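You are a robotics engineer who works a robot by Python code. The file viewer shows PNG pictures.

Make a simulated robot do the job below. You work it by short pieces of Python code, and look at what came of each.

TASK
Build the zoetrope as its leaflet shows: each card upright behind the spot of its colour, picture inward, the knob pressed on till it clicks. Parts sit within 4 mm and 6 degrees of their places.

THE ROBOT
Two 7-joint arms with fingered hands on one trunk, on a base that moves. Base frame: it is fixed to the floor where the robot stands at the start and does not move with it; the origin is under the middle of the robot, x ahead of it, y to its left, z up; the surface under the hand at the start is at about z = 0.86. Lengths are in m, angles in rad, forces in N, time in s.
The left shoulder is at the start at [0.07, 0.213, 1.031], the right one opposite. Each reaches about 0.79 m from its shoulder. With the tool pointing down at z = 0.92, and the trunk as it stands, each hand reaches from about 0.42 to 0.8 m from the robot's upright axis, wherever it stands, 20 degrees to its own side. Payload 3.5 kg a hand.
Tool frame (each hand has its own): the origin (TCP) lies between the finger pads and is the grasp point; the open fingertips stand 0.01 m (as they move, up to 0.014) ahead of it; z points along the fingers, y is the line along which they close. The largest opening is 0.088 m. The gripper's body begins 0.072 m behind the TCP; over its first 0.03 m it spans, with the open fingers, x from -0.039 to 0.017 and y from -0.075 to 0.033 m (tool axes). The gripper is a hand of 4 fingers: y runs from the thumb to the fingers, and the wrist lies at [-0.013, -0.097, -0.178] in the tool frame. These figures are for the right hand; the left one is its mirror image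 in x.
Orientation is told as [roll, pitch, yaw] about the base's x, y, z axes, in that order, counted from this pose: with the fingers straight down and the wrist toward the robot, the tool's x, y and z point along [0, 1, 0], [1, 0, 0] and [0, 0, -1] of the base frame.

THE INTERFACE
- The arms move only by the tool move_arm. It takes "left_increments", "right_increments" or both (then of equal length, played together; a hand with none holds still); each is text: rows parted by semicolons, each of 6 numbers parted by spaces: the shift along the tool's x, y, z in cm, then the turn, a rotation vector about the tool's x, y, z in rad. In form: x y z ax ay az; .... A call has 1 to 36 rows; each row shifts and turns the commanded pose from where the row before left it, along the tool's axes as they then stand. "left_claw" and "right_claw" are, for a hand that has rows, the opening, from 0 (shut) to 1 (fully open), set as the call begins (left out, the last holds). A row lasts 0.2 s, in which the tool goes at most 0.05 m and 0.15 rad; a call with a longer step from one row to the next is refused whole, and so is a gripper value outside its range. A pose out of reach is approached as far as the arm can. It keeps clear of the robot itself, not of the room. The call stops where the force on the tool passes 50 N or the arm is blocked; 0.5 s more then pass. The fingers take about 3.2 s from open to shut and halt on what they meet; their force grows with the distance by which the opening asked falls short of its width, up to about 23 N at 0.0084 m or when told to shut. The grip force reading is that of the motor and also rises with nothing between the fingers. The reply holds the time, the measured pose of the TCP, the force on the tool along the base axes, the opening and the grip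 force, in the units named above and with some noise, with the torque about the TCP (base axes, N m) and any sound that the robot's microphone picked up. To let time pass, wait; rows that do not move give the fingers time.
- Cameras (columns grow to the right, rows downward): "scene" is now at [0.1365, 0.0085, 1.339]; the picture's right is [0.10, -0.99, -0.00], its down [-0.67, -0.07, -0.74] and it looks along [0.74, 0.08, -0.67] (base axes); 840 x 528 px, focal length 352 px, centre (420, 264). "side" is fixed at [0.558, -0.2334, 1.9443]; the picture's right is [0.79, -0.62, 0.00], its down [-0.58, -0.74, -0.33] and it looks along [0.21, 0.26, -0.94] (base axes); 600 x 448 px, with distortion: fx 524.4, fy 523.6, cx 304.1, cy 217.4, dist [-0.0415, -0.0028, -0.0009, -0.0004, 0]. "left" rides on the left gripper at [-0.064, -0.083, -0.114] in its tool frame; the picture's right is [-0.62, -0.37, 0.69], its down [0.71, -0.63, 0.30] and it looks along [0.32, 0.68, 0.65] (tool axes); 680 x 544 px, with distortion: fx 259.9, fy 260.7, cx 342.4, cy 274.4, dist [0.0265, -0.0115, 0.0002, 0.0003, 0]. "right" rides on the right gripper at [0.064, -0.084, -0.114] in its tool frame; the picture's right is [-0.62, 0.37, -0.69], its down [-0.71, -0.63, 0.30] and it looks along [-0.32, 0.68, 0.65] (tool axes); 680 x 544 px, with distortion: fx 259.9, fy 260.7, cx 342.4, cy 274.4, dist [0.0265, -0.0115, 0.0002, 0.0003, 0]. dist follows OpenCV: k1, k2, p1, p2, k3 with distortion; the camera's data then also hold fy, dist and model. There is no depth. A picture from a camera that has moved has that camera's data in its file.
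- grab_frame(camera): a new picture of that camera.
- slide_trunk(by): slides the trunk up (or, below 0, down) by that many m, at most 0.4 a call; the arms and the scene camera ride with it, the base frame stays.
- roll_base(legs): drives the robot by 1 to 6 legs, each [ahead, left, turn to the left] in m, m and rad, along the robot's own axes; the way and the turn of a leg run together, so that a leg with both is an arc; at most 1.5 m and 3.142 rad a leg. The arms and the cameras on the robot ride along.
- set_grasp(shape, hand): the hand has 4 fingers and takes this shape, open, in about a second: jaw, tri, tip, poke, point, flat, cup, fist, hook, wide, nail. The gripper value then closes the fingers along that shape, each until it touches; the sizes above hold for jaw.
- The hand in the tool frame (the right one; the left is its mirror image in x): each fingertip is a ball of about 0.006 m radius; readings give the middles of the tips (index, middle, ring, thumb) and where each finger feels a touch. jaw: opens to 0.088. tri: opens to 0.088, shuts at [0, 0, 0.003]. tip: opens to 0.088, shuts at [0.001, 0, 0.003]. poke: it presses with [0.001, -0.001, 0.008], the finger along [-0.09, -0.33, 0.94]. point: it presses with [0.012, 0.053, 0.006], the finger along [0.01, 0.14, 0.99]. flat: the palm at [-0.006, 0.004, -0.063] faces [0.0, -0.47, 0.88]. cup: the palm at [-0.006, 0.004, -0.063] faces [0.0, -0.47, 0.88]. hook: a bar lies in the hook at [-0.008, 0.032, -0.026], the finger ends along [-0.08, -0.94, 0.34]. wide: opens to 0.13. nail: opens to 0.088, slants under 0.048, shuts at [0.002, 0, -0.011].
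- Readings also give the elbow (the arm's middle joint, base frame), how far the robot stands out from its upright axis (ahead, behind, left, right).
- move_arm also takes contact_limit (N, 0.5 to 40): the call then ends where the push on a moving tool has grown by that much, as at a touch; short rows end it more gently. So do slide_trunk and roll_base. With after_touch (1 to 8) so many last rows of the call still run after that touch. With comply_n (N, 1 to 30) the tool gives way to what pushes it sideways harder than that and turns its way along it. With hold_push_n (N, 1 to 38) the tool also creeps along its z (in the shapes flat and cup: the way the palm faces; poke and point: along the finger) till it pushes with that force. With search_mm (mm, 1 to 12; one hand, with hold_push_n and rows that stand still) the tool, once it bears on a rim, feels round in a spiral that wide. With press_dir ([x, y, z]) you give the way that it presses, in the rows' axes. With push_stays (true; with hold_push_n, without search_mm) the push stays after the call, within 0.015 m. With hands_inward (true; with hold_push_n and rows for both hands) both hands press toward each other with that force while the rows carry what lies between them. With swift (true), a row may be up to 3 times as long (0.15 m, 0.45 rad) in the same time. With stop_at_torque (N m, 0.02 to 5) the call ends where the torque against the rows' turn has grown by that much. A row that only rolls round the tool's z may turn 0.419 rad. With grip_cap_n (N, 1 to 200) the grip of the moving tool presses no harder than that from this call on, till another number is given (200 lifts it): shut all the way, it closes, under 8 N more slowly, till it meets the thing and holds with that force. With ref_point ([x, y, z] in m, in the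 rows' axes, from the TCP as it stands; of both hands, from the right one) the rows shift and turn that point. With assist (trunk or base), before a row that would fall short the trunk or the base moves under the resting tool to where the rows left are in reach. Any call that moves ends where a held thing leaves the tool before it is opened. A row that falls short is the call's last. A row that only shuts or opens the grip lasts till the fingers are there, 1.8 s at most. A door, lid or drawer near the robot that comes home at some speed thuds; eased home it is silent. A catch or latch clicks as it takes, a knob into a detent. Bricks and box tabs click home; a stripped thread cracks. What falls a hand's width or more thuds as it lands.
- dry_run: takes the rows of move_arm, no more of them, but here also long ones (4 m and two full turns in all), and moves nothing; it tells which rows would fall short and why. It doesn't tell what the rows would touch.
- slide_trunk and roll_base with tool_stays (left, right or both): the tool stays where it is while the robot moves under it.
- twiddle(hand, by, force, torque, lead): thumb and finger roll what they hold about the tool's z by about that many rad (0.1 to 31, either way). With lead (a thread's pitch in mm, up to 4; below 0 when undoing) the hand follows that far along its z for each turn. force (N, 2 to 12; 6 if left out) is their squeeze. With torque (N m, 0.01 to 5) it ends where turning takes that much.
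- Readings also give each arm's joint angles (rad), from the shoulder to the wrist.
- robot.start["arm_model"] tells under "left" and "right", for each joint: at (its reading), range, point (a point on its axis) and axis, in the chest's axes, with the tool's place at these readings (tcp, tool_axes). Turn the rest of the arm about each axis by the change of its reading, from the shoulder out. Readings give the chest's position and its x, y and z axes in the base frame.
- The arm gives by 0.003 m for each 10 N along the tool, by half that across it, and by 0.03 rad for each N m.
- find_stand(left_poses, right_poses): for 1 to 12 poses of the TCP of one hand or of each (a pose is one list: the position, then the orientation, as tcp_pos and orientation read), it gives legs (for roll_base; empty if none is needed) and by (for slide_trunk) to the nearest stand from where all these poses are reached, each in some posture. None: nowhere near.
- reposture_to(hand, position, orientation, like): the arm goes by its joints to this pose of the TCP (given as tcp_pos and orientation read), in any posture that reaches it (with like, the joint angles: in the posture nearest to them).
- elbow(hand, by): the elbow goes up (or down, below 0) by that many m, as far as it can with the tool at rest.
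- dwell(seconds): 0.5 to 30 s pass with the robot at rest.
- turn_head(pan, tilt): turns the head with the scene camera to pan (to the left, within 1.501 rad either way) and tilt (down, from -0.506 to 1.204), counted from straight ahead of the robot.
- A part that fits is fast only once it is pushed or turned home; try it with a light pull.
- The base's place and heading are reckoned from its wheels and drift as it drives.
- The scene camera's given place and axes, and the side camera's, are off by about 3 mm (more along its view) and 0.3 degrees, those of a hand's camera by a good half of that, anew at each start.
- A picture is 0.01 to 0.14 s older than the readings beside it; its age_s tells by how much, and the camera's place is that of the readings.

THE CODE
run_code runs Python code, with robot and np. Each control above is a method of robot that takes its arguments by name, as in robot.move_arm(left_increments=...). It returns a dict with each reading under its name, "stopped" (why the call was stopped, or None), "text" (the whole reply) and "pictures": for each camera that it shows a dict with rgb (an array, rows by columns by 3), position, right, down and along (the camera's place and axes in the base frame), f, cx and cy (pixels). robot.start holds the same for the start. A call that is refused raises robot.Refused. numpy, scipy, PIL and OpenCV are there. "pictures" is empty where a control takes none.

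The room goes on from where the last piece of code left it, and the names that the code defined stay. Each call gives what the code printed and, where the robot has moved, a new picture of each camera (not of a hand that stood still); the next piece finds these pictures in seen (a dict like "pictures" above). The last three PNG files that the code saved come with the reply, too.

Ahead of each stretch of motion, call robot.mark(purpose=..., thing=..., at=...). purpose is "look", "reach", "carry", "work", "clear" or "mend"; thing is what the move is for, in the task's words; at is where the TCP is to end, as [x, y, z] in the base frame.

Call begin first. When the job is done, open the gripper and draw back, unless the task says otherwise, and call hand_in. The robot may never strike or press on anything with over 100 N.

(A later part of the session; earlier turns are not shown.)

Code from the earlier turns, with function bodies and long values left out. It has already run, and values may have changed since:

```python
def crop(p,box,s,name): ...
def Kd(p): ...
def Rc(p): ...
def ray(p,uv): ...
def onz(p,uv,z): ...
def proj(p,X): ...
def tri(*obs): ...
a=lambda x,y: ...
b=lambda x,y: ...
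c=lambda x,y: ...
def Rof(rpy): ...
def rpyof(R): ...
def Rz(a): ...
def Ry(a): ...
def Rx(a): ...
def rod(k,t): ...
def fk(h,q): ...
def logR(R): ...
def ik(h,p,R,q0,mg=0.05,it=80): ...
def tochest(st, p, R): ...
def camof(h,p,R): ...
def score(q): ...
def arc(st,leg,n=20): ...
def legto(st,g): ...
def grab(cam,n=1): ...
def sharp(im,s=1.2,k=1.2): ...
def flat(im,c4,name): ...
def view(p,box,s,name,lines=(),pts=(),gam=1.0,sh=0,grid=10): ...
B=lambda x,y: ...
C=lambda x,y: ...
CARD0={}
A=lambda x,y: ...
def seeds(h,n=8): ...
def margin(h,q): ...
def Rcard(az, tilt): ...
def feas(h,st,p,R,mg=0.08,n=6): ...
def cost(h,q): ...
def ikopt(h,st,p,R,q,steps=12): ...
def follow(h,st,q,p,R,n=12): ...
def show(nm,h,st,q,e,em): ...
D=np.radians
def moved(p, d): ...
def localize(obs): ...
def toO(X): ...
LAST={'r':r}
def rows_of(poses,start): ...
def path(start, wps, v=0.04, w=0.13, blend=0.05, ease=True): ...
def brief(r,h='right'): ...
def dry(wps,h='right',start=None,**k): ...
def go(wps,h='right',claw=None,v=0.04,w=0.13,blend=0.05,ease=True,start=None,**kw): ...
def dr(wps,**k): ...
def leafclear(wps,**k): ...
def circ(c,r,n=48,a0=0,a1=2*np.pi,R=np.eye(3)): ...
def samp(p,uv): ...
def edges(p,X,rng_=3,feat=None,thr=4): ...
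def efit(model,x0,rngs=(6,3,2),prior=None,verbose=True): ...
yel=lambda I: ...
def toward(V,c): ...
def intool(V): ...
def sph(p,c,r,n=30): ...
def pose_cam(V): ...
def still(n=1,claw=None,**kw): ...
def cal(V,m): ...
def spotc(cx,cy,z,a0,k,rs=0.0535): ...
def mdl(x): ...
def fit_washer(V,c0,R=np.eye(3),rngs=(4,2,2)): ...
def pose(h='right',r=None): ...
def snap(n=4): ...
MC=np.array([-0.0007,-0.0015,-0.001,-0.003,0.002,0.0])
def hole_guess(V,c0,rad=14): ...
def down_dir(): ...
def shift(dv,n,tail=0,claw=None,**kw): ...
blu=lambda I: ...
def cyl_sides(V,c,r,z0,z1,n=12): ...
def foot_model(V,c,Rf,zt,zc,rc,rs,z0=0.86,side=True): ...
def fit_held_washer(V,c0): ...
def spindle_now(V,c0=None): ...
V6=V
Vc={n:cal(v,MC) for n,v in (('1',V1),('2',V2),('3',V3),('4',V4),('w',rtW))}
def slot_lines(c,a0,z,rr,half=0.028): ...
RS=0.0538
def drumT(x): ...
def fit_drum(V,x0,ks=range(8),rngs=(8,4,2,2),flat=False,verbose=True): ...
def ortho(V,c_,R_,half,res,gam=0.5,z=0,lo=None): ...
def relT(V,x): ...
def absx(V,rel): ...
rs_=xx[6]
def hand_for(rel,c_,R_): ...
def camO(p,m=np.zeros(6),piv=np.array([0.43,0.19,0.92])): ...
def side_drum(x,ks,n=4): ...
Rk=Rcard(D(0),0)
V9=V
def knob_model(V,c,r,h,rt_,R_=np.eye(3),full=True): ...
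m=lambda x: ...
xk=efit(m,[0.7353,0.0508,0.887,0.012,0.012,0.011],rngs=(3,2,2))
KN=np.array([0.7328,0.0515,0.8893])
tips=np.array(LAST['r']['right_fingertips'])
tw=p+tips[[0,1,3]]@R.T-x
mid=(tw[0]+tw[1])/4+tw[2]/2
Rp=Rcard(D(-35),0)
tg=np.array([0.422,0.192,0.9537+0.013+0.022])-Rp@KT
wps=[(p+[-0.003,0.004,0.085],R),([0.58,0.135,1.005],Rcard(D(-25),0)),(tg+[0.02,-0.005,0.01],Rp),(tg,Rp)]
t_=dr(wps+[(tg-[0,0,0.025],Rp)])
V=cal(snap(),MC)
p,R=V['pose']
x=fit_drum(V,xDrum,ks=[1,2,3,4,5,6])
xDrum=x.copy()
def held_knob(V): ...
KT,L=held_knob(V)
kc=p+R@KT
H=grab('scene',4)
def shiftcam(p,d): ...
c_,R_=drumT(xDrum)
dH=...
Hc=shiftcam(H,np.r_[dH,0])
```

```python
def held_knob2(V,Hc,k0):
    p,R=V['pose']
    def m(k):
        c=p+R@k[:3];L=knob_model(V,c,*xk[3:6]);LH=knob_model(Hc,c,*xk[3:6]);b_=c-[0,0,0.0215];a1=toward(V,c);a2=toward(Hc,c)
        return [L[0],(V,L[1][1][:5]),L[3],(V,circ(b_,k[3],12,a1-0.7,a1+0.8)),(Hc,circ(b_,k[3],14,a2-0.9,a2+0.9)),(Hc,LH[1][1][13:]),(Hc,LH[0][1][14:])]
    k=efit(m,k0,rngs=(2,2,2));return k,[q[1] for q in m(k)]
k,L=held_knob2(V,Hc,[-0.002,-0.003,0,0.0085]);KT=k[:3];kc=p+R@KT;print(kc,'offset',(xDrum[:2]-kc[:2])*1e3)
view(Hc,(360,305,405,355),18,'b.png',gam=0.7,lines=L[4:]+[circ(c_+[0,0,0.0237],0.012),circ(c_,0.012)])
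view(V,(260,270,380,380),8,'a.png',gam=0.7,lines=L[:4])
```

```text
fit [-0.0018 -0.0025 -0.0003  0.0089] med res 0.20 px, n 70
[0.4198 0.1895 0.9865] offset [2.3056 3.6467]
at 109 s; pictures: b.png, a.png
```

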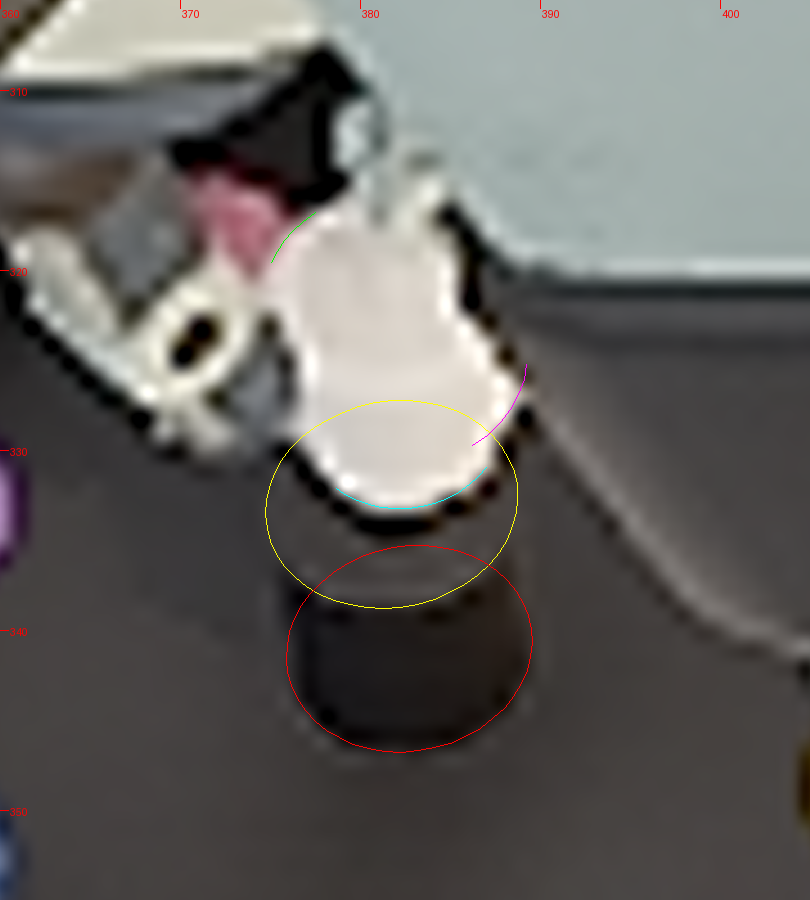

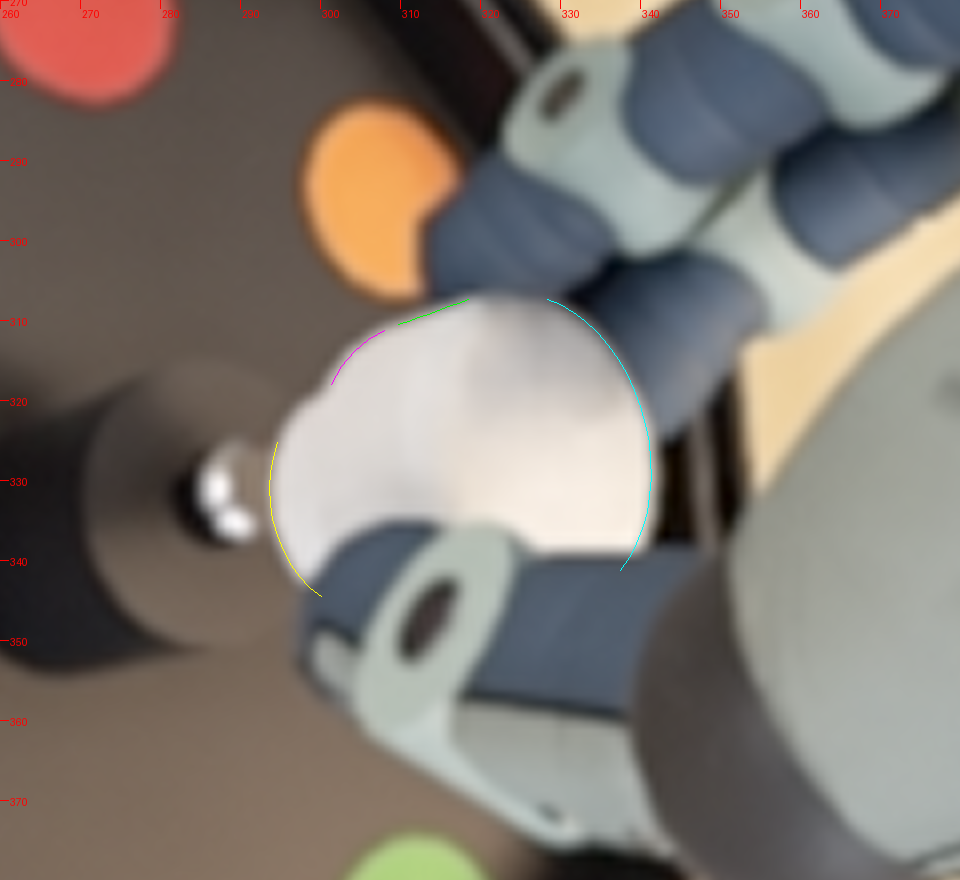

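```python
shift([0.0023,0.0031,-0.008],3)
def head_on_drum(x,ks=(4,5,6,7)):
    H=grab('scene',4);c_,R_=drumT(x)
    dH=efit(lambda d:[(shiftcam(H,np.r_[d,0]),c_+circ(spotc(0,0,0,0,k,RS),rs_,16)@R_.T,None,12) for k in ks],[0,0],rngs=(3,2));return shiftcam(H,np.r_[dH,0])
V=cal(snap(),MC);p,R=V['pose'];xDrum=fit_drum(V,xDrum,ks=[1,2,3,4,5,6]);Hc=head_on_drum(xDrum);c_,R_=drumT(xDrum)
k,L=held_knob2(V,Hc,k);KT=k[:3];kc=p+R@KT;print(kc,'offset',(xDrum[:2]-kc[:2])*1e3,'gap',kc[2]-0.0215-xDrum[2]-0.029)
view(Hc,(360,305,405,355),18,'b.png',gam=0.7,lines=L[4:]+[circ(c_+[0,0,0.0237],0.012),circ(c_,0.012)])
view(V,(260,270,380,380),8,'a.png',gam=0.7,lines=L[:4]+[circ(c_+[0,0,0.0237],0.012)])
```

```text
stop: None | t 110.2 pos [0.4265, 0.1933, 0.9789] ori [0.004, -0.005, -0.616] F [-0.4, 0.4, -0.2] gap 0.0146 grip 6.2 q [2.656, -0.117, 0.089, 2.175, 0.675, -0.621, 1.602]
    right_touch: [[0.0063, 0.0078, 0.004], [-0.0066, 0.0084, 0.003], -, [-0.0006, -0.0125, 0.0026]]
    right joints allow a turn about the tool's z of: [2.094, -0.873]
fit [ 0.4225  0.1935  0.9256 -1.5396  0.0024 -0.0054] med res 0.11 px, n 138
fit [0.001  0.0009] med res 0.09 px, n 64
fit [-0.0017 -0.0026 -0.0004  0.0089] med res 0.14 px, n 69
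[0.4234 0.1935 0.9793] offset [-0.8418  0.0506] gap 0.003150930013458366
at 110 s; pictures: scene, right, side, b.png, a.png
```

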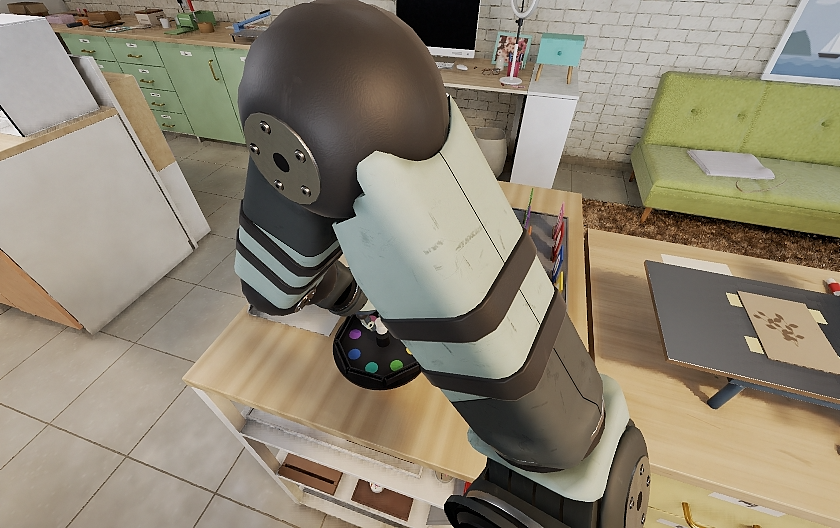

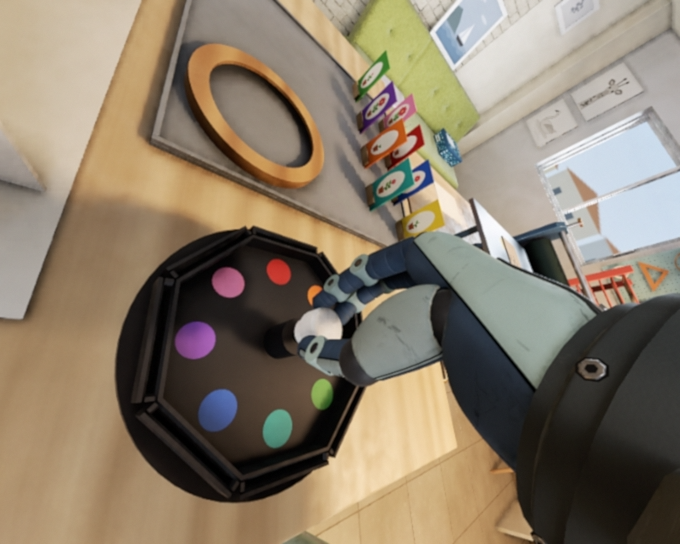

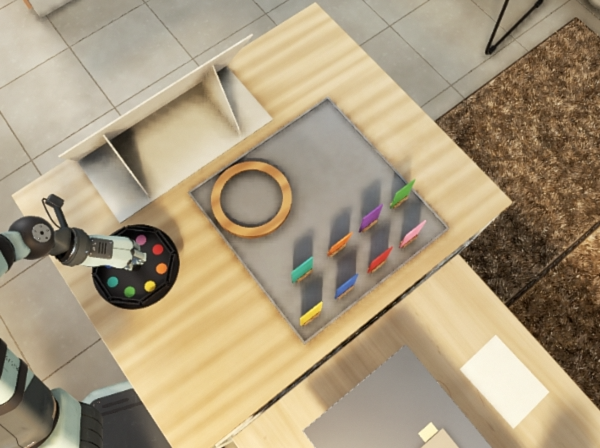

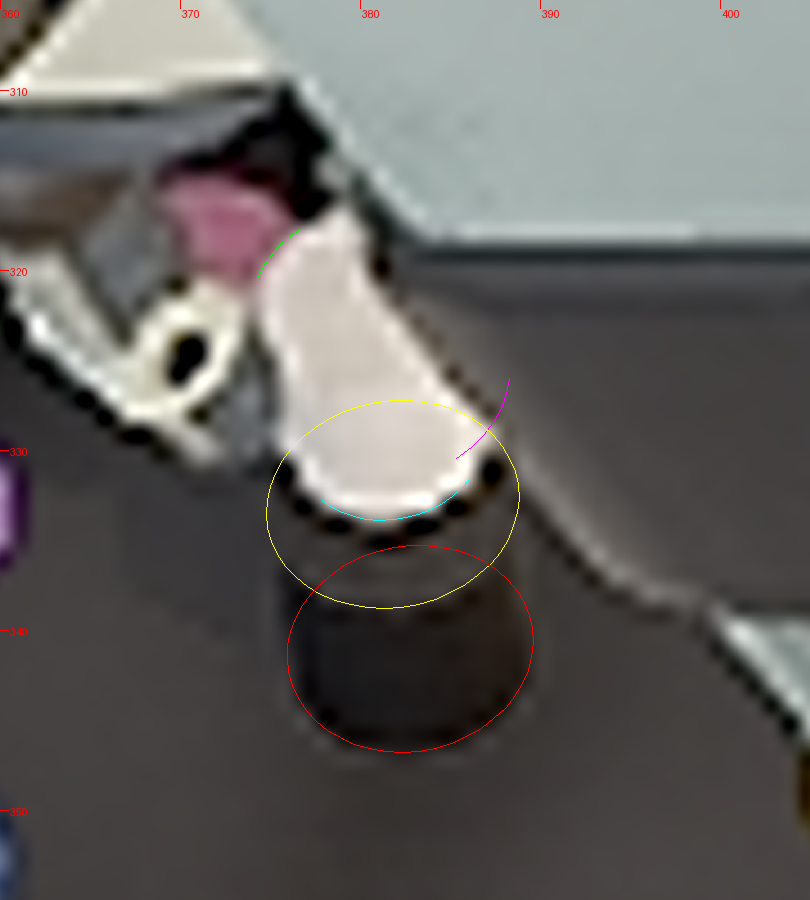

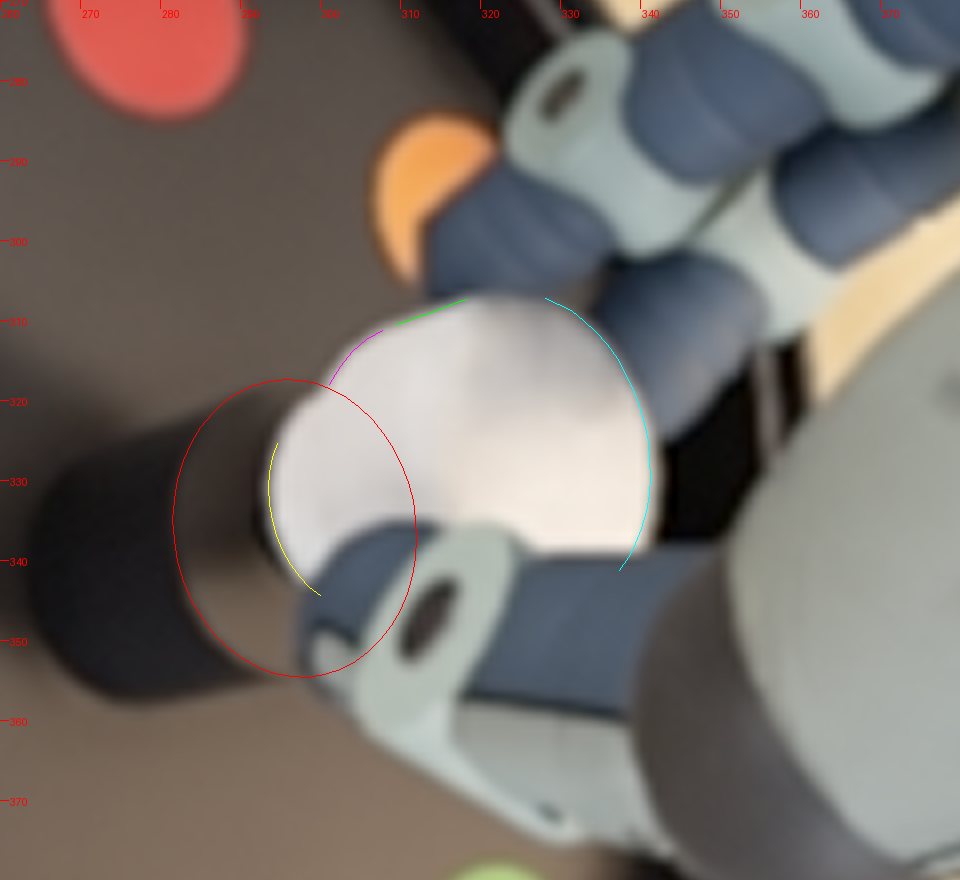

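```python
p,R=pose();o3=np.array([-0.0008,-0.0003,0])
robot.mark(purpose='work',thing='knob',at=(p+o3-[0,0,0.008]).tolist())
go([(p+o3+[0,0,-0.0005],R),(p+o3+[0,0,-0.011],R)],v=0.001,ease=False,blend=0.0003,contact_limit=4.0)
def knob_state():
    global k,xDrum,V,Hc
    V=cal(snap(),MC);p,R=V['pose'];xDrum=fit_drum(V,xDrum,ks=[2,3,4,5,6,7]);Hc=head_on_drum(xDrum);c_,R_=drumT(xDrum)
    k,L=held_knob2(V,Hc,k);kc=p+R@k[:3];print(kc,'offset',(xDrum[:2]-kc[:2])*1e3,'gap',kc[2]-0.0215-xDrum[2]-0.029)
    view(Hc,(360,305,405,355),14,'b.png',gam=0.7,lines=L[4:]+[circ(c_+[0,0,0.0237],0.012)])
    view(V,(260,270,380,380),7,'a.png',gam=0.7,lines=L[:4]+[circ(c_+[0,0,0.0237],0.012)])
knob_state()
```

```text
stop: stopped in row 12 (right hand): the force on the tool changed by as much as was asked; the commanded pose now lies on the row's line, as far along as the tool got | t 113.2 pos [0.4259, 0.1917, 0.9701] ori [0.004, -0.005, -0.616] F [0.9, 0.6, -1.1] gap 0.0146 grip 6.1 q [2.635, -0.113, 0.094, 2.182, 0.672, -0.599, 1.623]
    right_touch: [[0.0056, 0.0084, 0.0037], [-0.0062, 0.0094, 0.0041], -, [0.0005, -0.0115, 0.0032]]
    right joints allow a turn about the tool's z of: [2.094, -0.873]
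    heard: snap
    stopped in row 12 (right hand): the force on the tool changed by as much as was asked; the commanded pose now lies on the row's line, as far along as the tool got
    rows 12 err mm [ 0.2 -1.3  2.2] deg [-0. -0.  0.]
fit [ 0.4228  0.1925  0.9253 -1.5403  0.0018 -0.0042] med res 0.08 px, n 144
fit [ 0.001  -0.0001] med res 0.10 px, n 64
fit [-0.0013 -0.0024 -0.0002  0.0089] med res 0.18 px, n 69
[0.4232 0.1921 0.9703] offset [-0.4141  0.4694] gap -0.005482364990321818
at 113 s; pictures: scene, right, side, b.png, a.png
```

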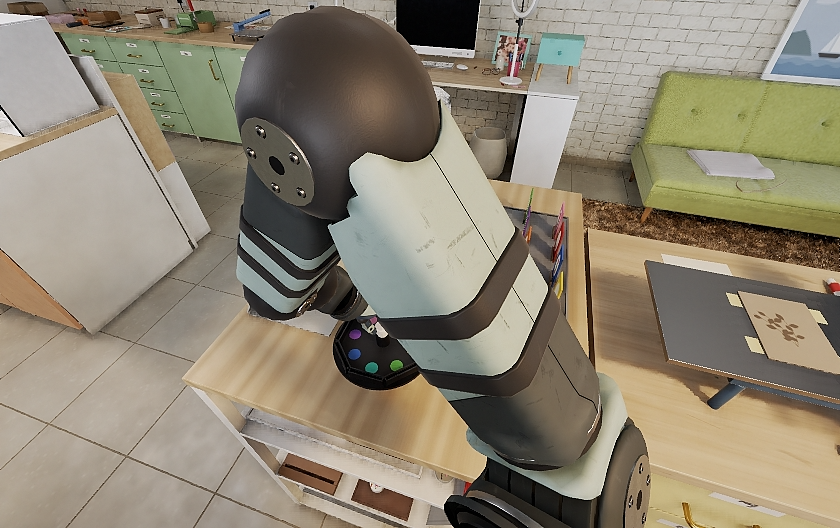

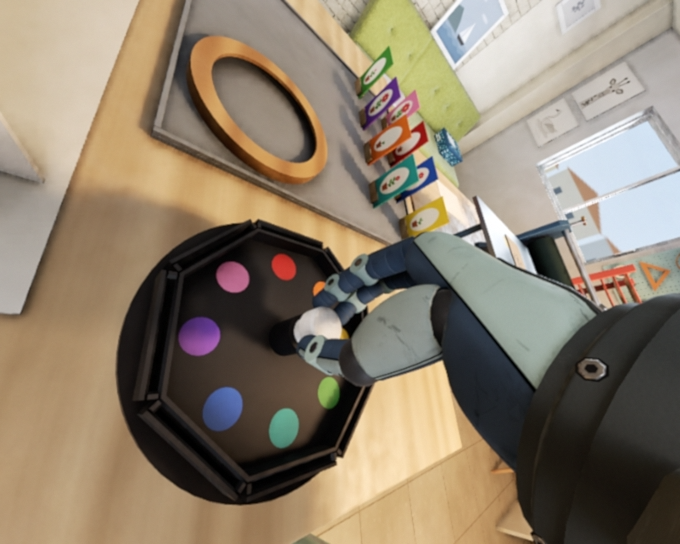

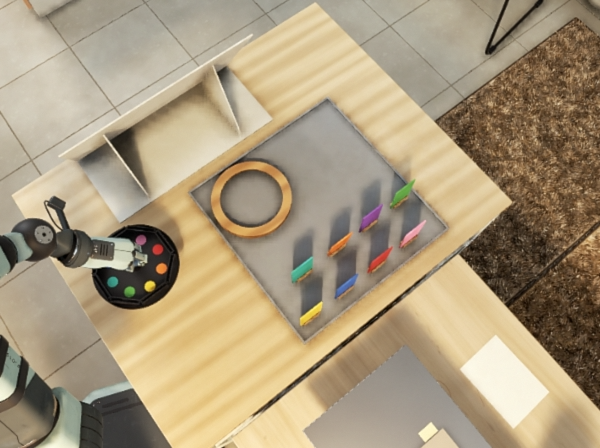

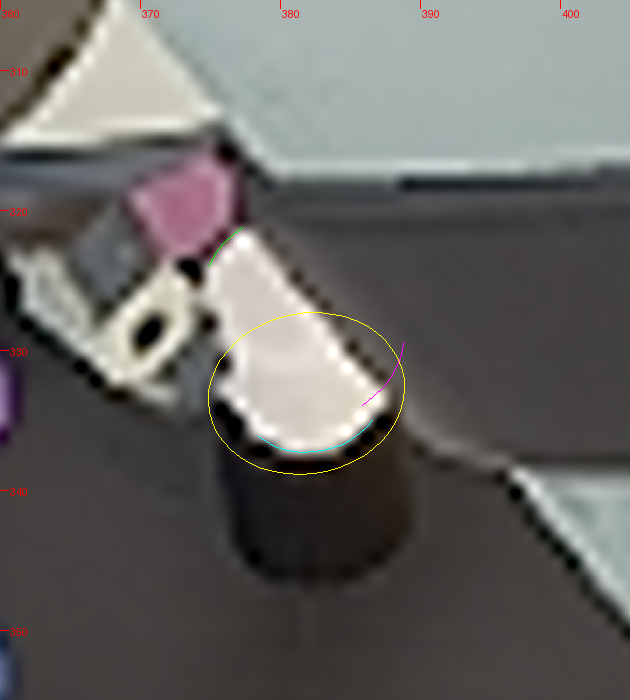

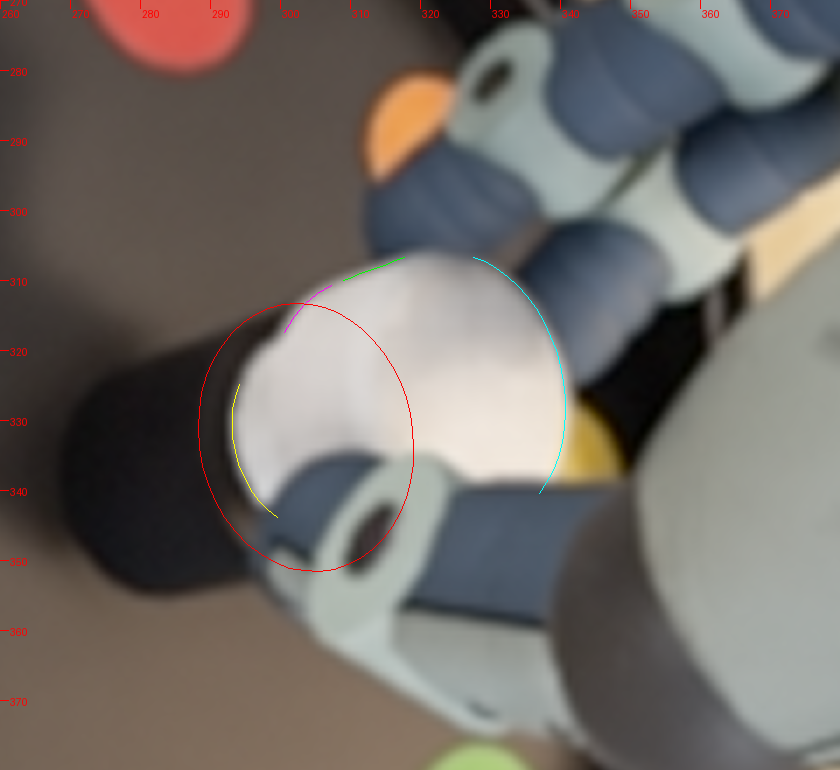

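```python
shift([0,0,0.003],6,contact_limit=2.0)
knob_state()
```

```text
stop: stopped in row 4 (right hand): the force on the tool changed by as much as was asked; the commanded pose now lies on the row's line, as far along as the tool got | t 114.4 pos [0.4269, 0.1917, 0.9705] ori [0.004, -0.005, -0.616] F [0.7, 2.2, -1.1] gap 0.0147 grip 6.1 q [2.635, -0.113, 0.091, 2.183, 0.672, -0.597, 1.623]
    right_touch: [[0.0063, 0.0074, 0.0042], [-0.0053, 0.009, 0.0035], -, [0.0002, -0.0126, 0.003]]
    right joints allow a turn about the tool's z of: [2.094, -0.873]
    stopped in row 4 (right hand): the force on the tool changed by as much as was asked; the commanded pose now lies on the row's line, as far along as the tool got
fit [ 0.4232  0.1926  0.9258 -1.5406  0.0015 -0.004 ] med res 0.09 px, n 143
fit [0.0016 0.    ] med res 0.11 px, n 64
fit [-0.0015 -0.0029 -0.0003  0.009 ] med res 0.17 px, n 69
[0.4236 0.1921 0.9708] offset [-0.4296  0.4887] gap -0.005447674811896983
at 114 s; pictures: scene, side, b.png, a.png
```

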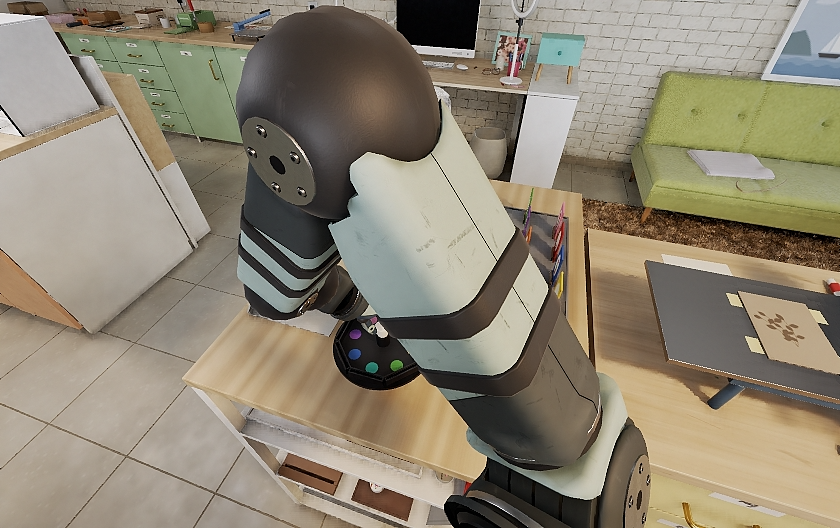

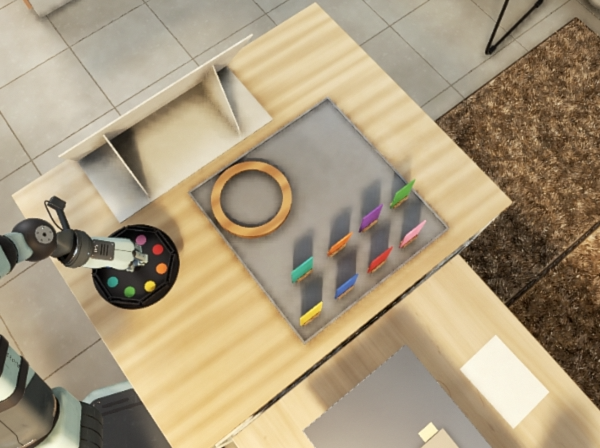

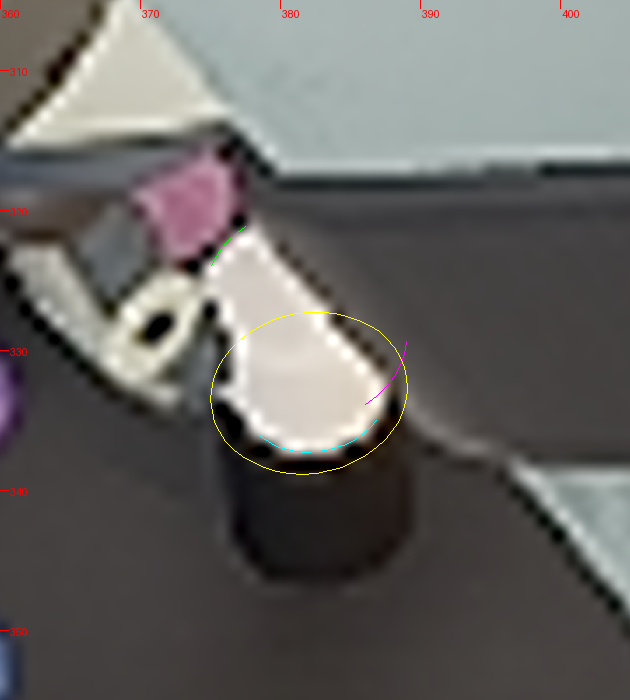

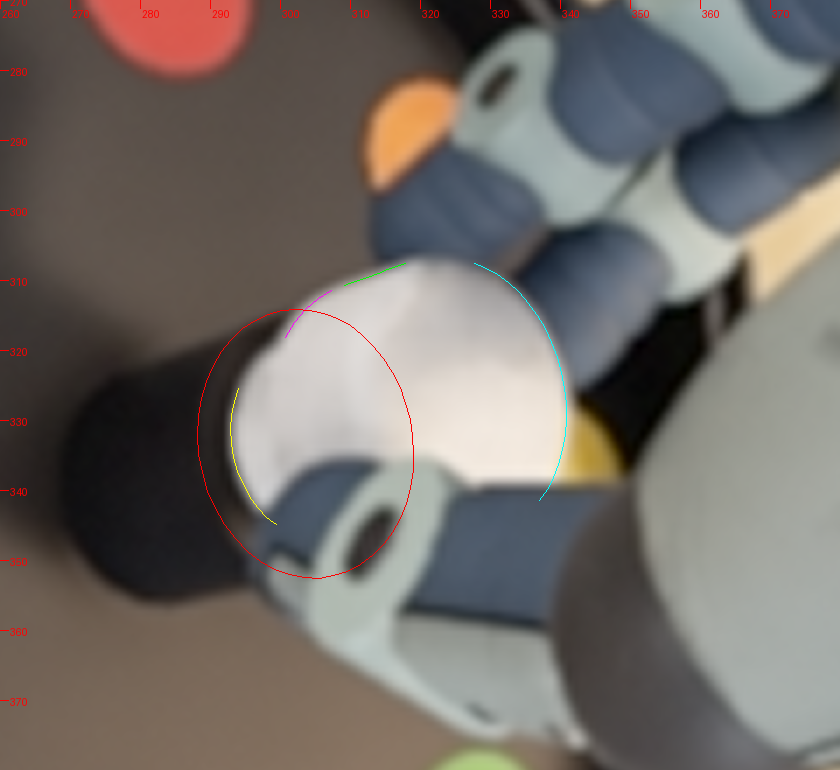

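```python
CD=dict(w=0.053,h=0.088,t=0.0035,r=0.021,zc=0.042)
def cardT(x): # x: top centre xyz, yaw (0: picture faces +y), lean about u, turn about n
    return np.array(x[:3]),Rz(x[3])@Rx(x[4])@Ry(x[5])
def card_lines(V,x,cd=None,zlo=0.018,n=14):
    cd=cd or CD;c,R_=cardT(x);d_=R_.T@(V['position']-c);w,h,t=cd['w']/2,cd['h'],cd['t']/2;s=1 if d_[1]>0 else -1;L={}
    yb=lambda vis:-s*t if vis else s*t
    L['top']=np.linspace([-w+.003,yb(d_[2]>0),0],[w-.003,yb(d_[2]>0),0],n)
    L['pos']=np.linspace([w,yb(d_[0]>w),-0.003],[w,yb(d_[0]>w),-h+zlo],n+6)
    L['neg']=np.linspace([-w,yb(d_[0]<-w),-0.003],[-w,yb(d_[0]<-w),-h+zlo],n+6)
    L['bot']=np.linspace([-w+.003,s*t,-h],[w-.003,s*t,-h],n)
    a_=np.linspace(0,2*np.pi,40);L['disc']=np.c_[cd['r']*np.cos(a_),0*a_+t,-cd['zc']+cd['r']*np.sin(a_)]
    return {k:c+l@R_.T for k,l in L.items()}
CARD={k:np.r_[toO(v)+[0.001,0.001,-0.001],0.0215,0,0] for k,v in CARD0.items()}
def dims(x): return dict(w=x[0],h=0.088,t=x[1],r=x[2],zc=x[3])
obsC=[('yellow',Vc['2'],('top','pos','neg','disc')),('yellow',Vc['4'],('top','pos','disc')),('teal',V9,('top','pos','neg','disc')),('teal',V6,('top','pos','neg','disc')),('teal',V,('top','pos','neg','disc')),('teal',Vc['4'],('top','neg'))]
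def m(x):
    xs_={'yellow':np.r_[x[4:9],0],'teal':np.r_[x[9:14],0]};return [(V_,card_lines(V_,xs_[k],dims(x))[e]) for k,V_,es in obsC for e in es]
xc=efit(m,np.r_[0.053,0.0035,0.021,0.042,CARD['yellow'][:5],CARD['teal'][:5]],rngs=(6,4,2,2))
view(Vc['2'],(355,390,480,500),9,'a.png',lines=list(card_lines(Vc['2'],np.r_[xc[4:9],0],dims(xc),0).values()))
view(V9,(280,400,510,544),5.5,'b.png',lines=list(card_lines(V9,np.r_[xc[9:14],0],dims(xc),0).values()))
print({k:v[:3] for k,v in CARD.items()})
```

```text
fit [ 0.0488  0.0048  0.0216  0.0376  0.6447 -0.085   0.9567  0.0582  0.003   0.6882 -0.0179  0.9517 -0.0656  0.0385] med res 0.46 px, n 323
{'teal': array([ 0.6876, -0.0139,  0.9557]), 'orange': array([ 0.7762, -0.0113,  0.9554]), 'purple': array([ 0.8639, -0.0098,  0.9544]), 'green': array([ 0.9535, -0.0076,  0.9545]), 'yellow': array([ 0.6462, -0.0938,  0.9555]), 'blue': array([ 0.7343, -0.0918,  0.9552]), 'red': array([ 0.8226, -0.0901,  0.9557]), 'pink': array([ 0.9119, -0.0883,  0.9552])}
at 114 s; pictures: a.png, b.png
```

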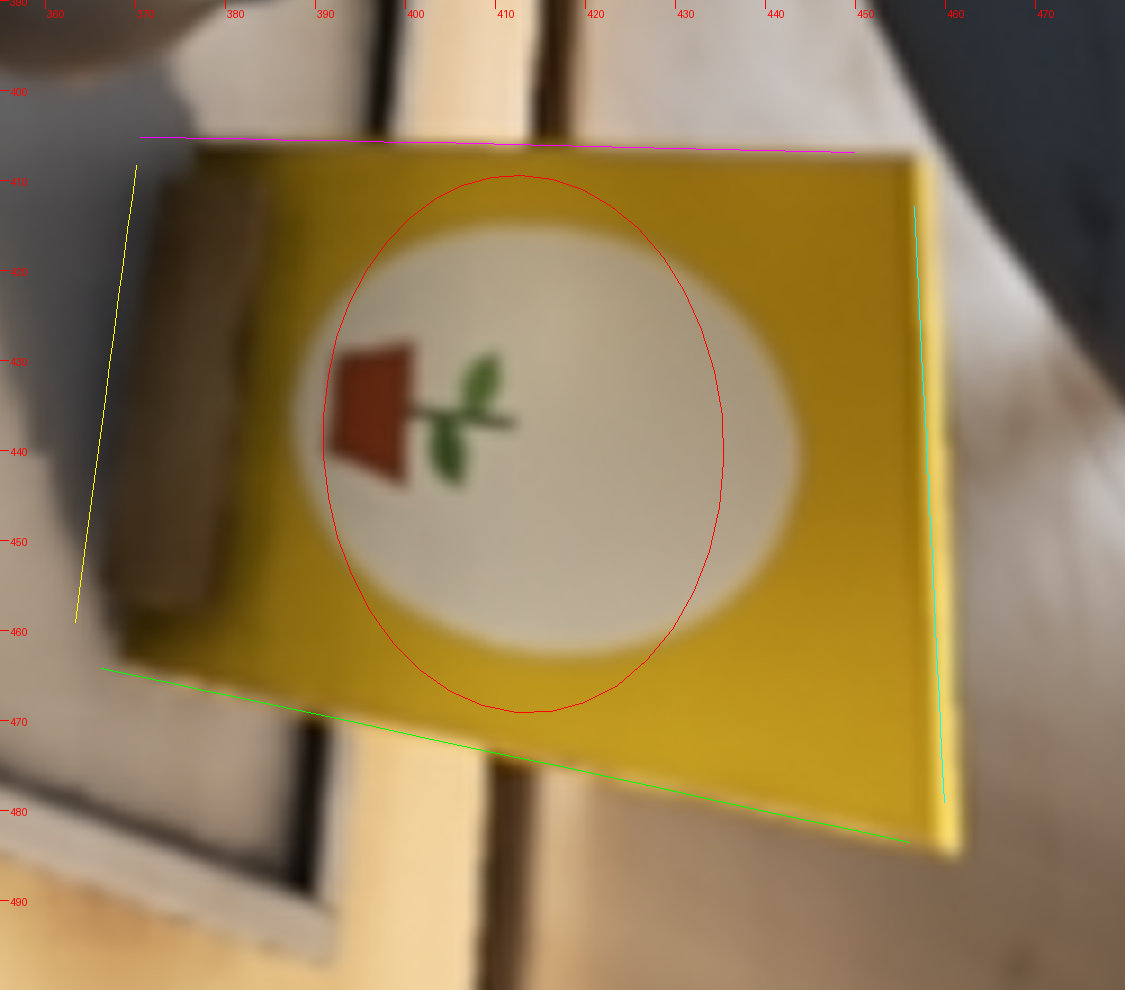

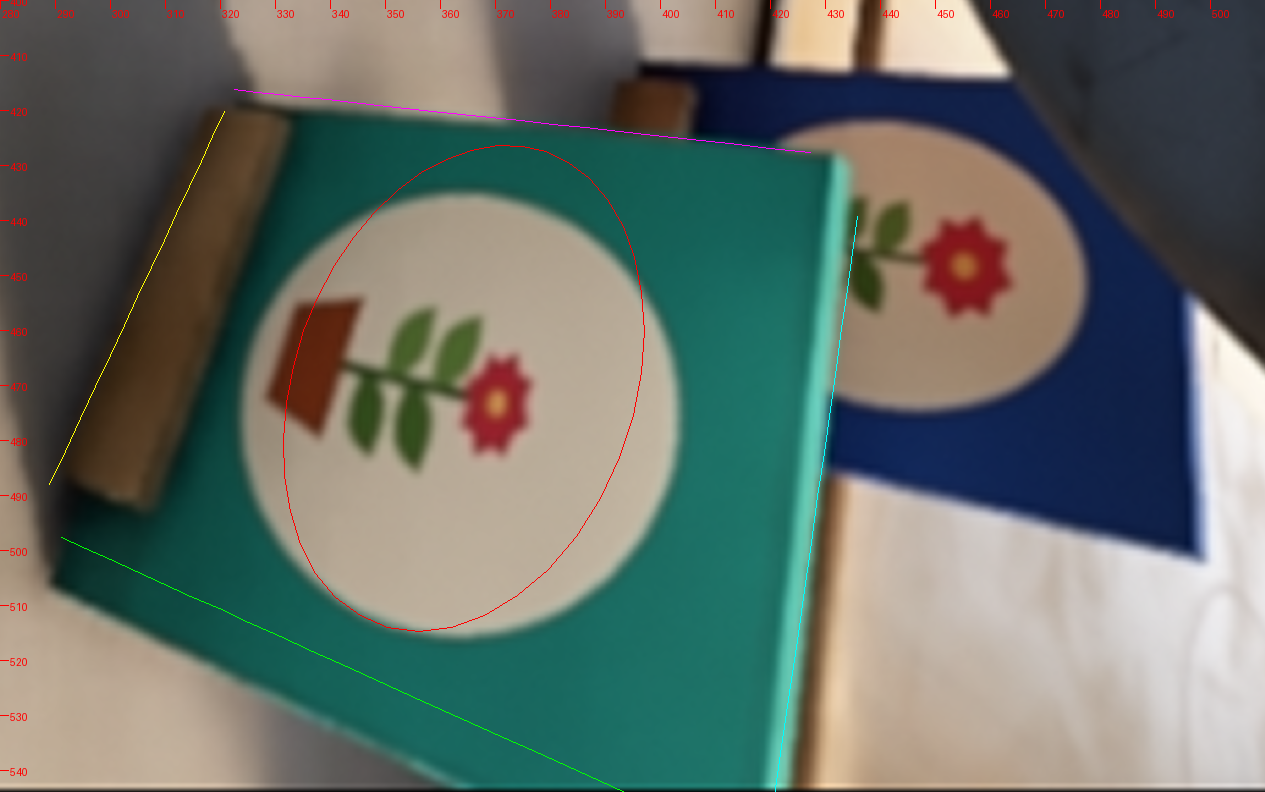

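```python
CD=dict(w=0.051,h=0.088,t=0.003,ra=0.0185,rb=0.028,zc=0.040)
def card_lines(V,x,cd=None,zlo=0.018,n=14):
    cd=cd or CD;c,R_=cardT(x);d_=R_.T@(V['position']-c);w,h,t=cd['w']/2,cd['h'],cd['t']/2;s=1 if d_[1]>0 else -1;L={}
    yb=lambda vis:-s*t if vis else s*t
    L['top']=np.linspace([-w+.003,yb(d_[2]>0),0],[w-.003,yb(d_[2]>0),0],n)
    L['pos']=np.linspace([w,yb(d_[0]>w),-0.003],[w,yb(d_[0]>w),-h+zlo],n+6)
    L['neg']=np.linspace([-w,yb(d_[0]<-w),-0.003],[-w,yb(d_[0]<-w),-h+zlo],n+6)
    L['bot']=np.linspace([-w+.003,s*t,-h],[w-.003,s*t,-h],n)
    a_=np.linspace(0,2*np.pi,40);L['disc']=np.c_[cd['ra']*np.cos(a_),0*a_+t,-cd['zc']+cd['rb']*np.sin(a_)]
    L['ftop']=np.linspace([-w+.003,s*t,0],[w-.003,s*t,0],n)
    return {k:c+l@R_.T for k,l in L.items()}
FE={'yellow':lambda I:(I[...,0]+I[...,1])/2-I[...,2],'teal':lambda I:(I[...,1]+I[...,2])/2-I[...,0],'orange':lambda I:I[...,0]-0.4*I[...,1]-0.6*I[...,2],'red':lambda I:I[...,0]-(I[...,1]+I[...,2])/2,
    'pink':lambda I:0.6*I[...,0]+0.4*I[...,2]-I[...,1],'purple':lambda I:0.4*I[...,0]+0.6*I[...,2]-I[...,1],'blue':lambda I:I[...,2]-0.7*I[...,0]-0.3*I[...,1],'green':lambda I:I[...,1]-(I[...,0]+I[...,2])/2}
def dims(x): return dict(w=x[0],h=0.088,t=x[1],ra=x[2],rb=x[3],zc=x[4])
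def m(x):
    xs_={'yellow':np.r_[x[5:10],0],'teal':np.r_[x[10:15],0]};return [(V_,card_lines(V_,xs_[k],dims(x))[e],None if e=='disc' else FE[k]) for k,V_,es in obsC for e in es]
xc=efit(m,np.r_[0.051,0.003,0.0185,0.028,0.040,CARD['yellow'][:5],CARD['teal'][:5]],rngs=(6,4,2,2),prior=lambda x:np.array([(x[8]-.0215)/.01,(x[13]-.0215)/.01]))
view(Vc['2'],(355,390,480,500),9,'a.png',lines=list(card_lines(Vc['2'],np.r_[xc[5:10],0],dims(xc),0).values()))
view(V9,(280,400,510,544),5.5,'b.png',lines=list(card_lines(V9,np.r_[xc[10:15],0],dims(xc),0).values()))
```

```text
fit [ 0.0496  0.0036  0.0175  0.0276  0.039   0.6456 -0.0885  0.9567  0.0202 -0.0099  0.6844 -0.011   0.9561  0.025  -0.0056] med res 0.26 px, n 433
at 114 s; pictures: a.png, b.png
```

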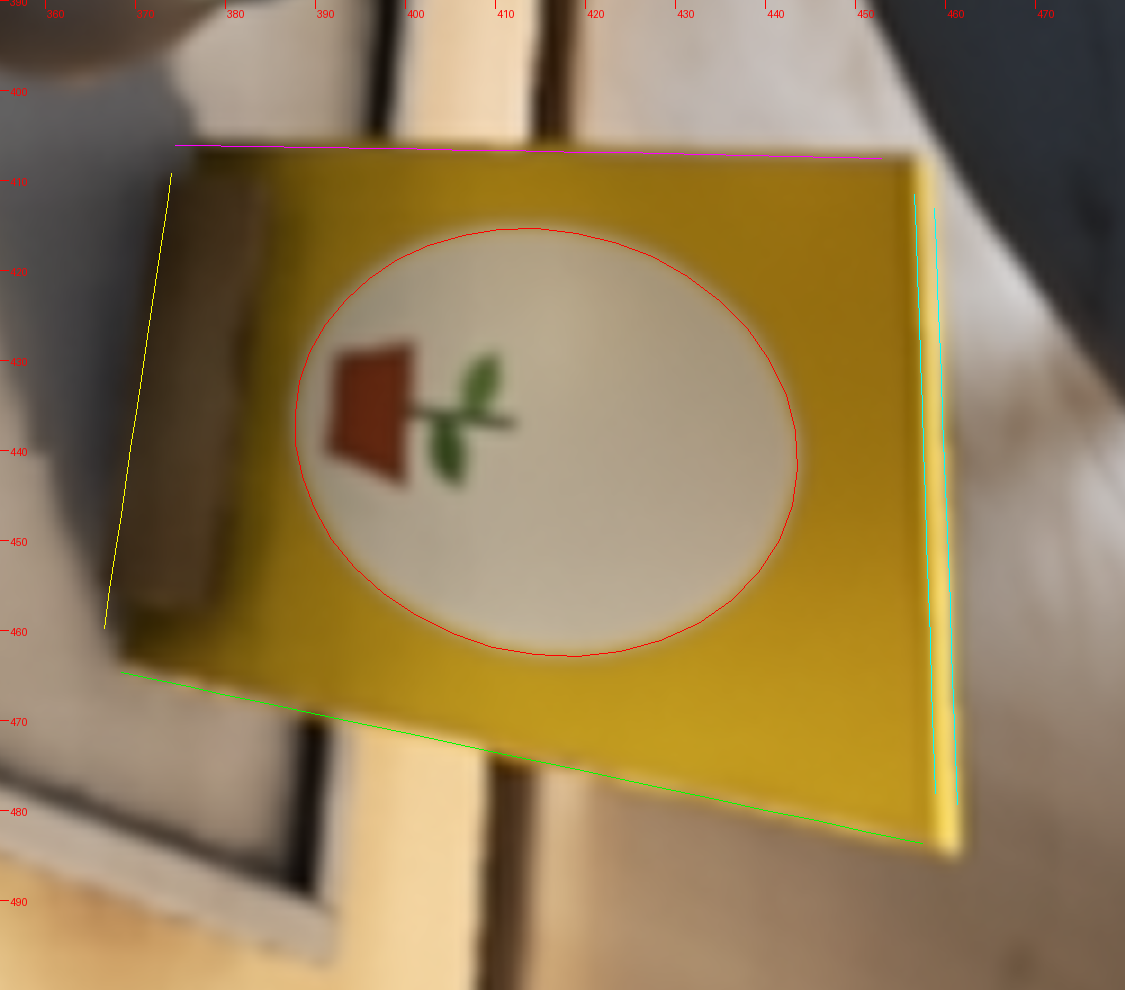

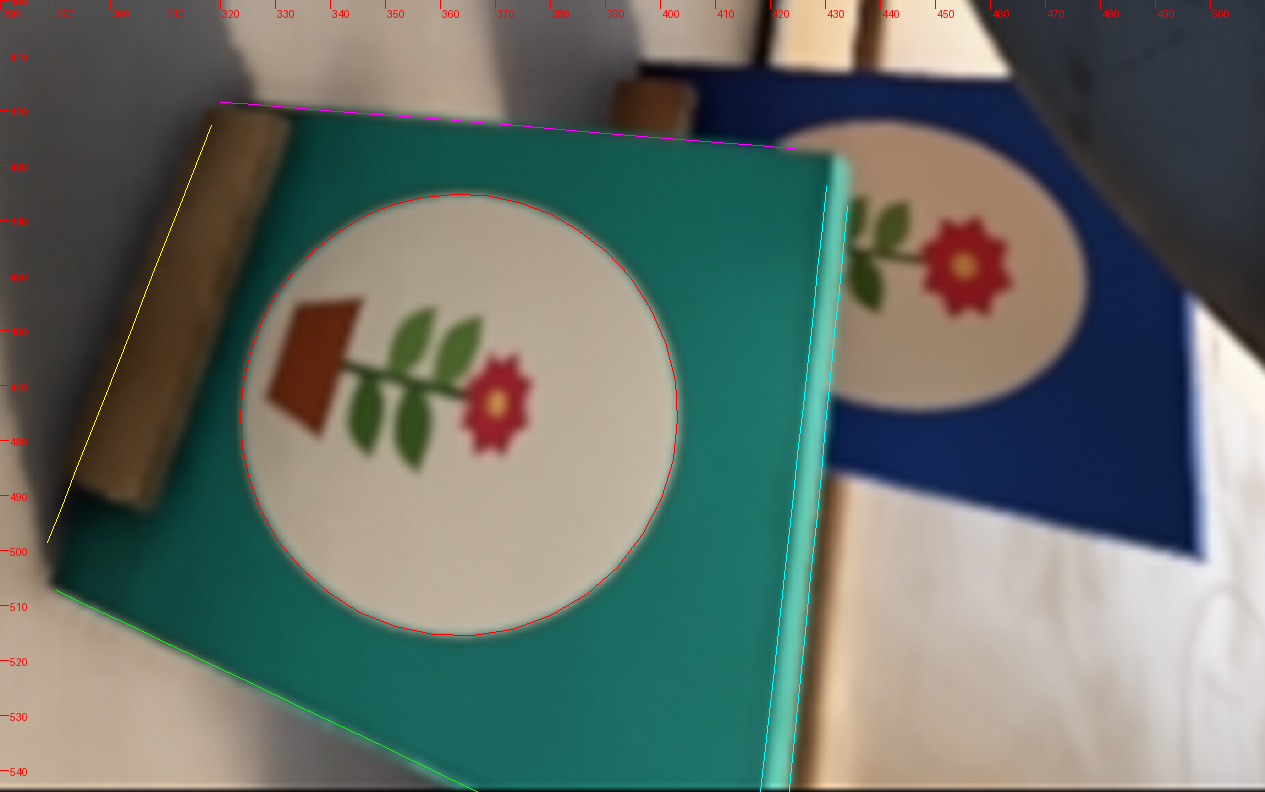

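```python
CD=dict(w=0.050,h=0.088,t=0.0036,ra=0.0176,rb=0.0278,zc=0.0393)
for k_ in CARD: CARD[k_][:3]+=[-0.0012,0.0030,0.0008]
def grip_pose(xc_,th=0,du=0,dz=0.012):
    Rg=Rcard(xc_[3]-np.pi/2,D(th));return xc_[:3]+Rz(xc_[3])@[du,0,-dz]-Rg@[0,-0.0005,0.003],Rg
def place_pose(az,th=0,du=0,dz=0.012,up=0):
    c=np.r_[xDrum[:2]+0.074*np.array([np.cos(az),np.sin(az)]),0.925+0.088+up];return grip_pose(np.r_[c,az+np.pi/2],th,du,dz)
p,R=pose();g,Rg=grip_pose(CARD['yellow'])
wps=[(p+[0,0,0.04],R),([0.56,0.05,1.02],Rcard(D(-65),0)),(g+[-0.005,0.01,0.06],Rg),(g+[0,0,0.032],Rg)]
for az in (-88,-43,2,47,92,137):
    print(az,dr(wps+[(g,Rg),(g+[0,0,0.12],Rg),(np.array([0.56,0.1,1.07]),Rcard(D((az-88)/2),0)),place_pose(D(az),up=0.05),place_pose(D(az))],blend=0.01,v=0.1,w=0.3,ease=False)[:200])
t_=dr(wps+[(g,Rg)]);assert t_.startswith('every')
robot.mark(purpose='clear',thing='knob',at=(p+[0,0,0.04]).tolist())
up=100*R.T@[0,0,1.]
r=robot.move_arm(right_increments='; '.join('%.4f %.4f %.4f 0 0 0'%tuple(up*s) for s in (0,0,0,0.001,0.004,0.01,0.015)),right_claw=0.42);LAST['r']=r;brief(r)
robot.mark(purpose='reach',thing='yellow card',at=g.tolist())
go([([0.46,0.16,1.02],R)]+wps[1:],claw=0.32,v=0.035)
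def fit_card(V,col,x0,es=('top','pos','neg','disc'),rngs=(7,4,2,2),sig=(.01,.01,.003,.02,.03,.01),zlo=0.018,verbose=True):
    x0=np.array(x0,float)
    return efit(lambda x:[(V,card_lines(V,x,None,zlo)[e],None if e=='disc' else FE[col]) for e in es],x0,rngs=rngs,prior=lambda x:0.3*(x-x0)/np.array(sig),verbose=verbose)
def show_card(V,x,name,extra=(),pad=25,gam=0.8):
    L=list(card_lines(V,x,None,0).values())+list(extra);uv=proj(V,np.vstack(L));lo=np.maximum(uv.min(0)-pad,0).astype(int);hi=np.minimum(uv.max(0)+pad,[680,544]).astype(int)
    view(V,(lo[0],lo[1],hi[0],hi[1]),950/max(hi-lo),name,lines=L,gam=gam)
V=cal(snap(),MC);x=fit_card(V,'yellow',CARD['yellow']);print(CARD['yellow']);show_card(V,x,'a.png')
```

```text
-88 every row is in reach
-43 every row is in reach
2 every row is in reach
47 every row is in reach
92 every row is in reach
137 every row is in reach
stop: None | t 117.3 pos [0.4265, 0.1908, 1.0005] ori [0.004, -0.005, -0.616] F [0.6, -1.0, -0.2] gap 0.0367 grip 0.1 q [2.721, -0.124, 0.08, 2.171, 0.686, -0.674, 1.552]
    right joints allow a turn about the tool's z of: [2.094, -1.047]
stop: None | t 120.5 pos [0.6475, -0.0896, 0.9768] ori [-0.003, 0.001, -1.544] F [0.3, 0.0, -0.2] gap 0.0283 grip 0.1 q [2.637, 0.517, -0.806, 1.761, 0.778, -0.698, 1.326]
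    right joints allow a turn about the tool's z of: [2.269, -3.316]
    rows 13 err mm [ 2.5  1.7 -2.5] deg [0.05 0.17 0.3 ]
fit [ 0.6322 -0.1168  0.919   0.04    0.098  -0.0025] med res 0.36 px, n 68
[ 0.645  -0.0908  0.9563  0.0215  0.      0.    ]
at 121 s; pictures: scene, right, side, a.png
```

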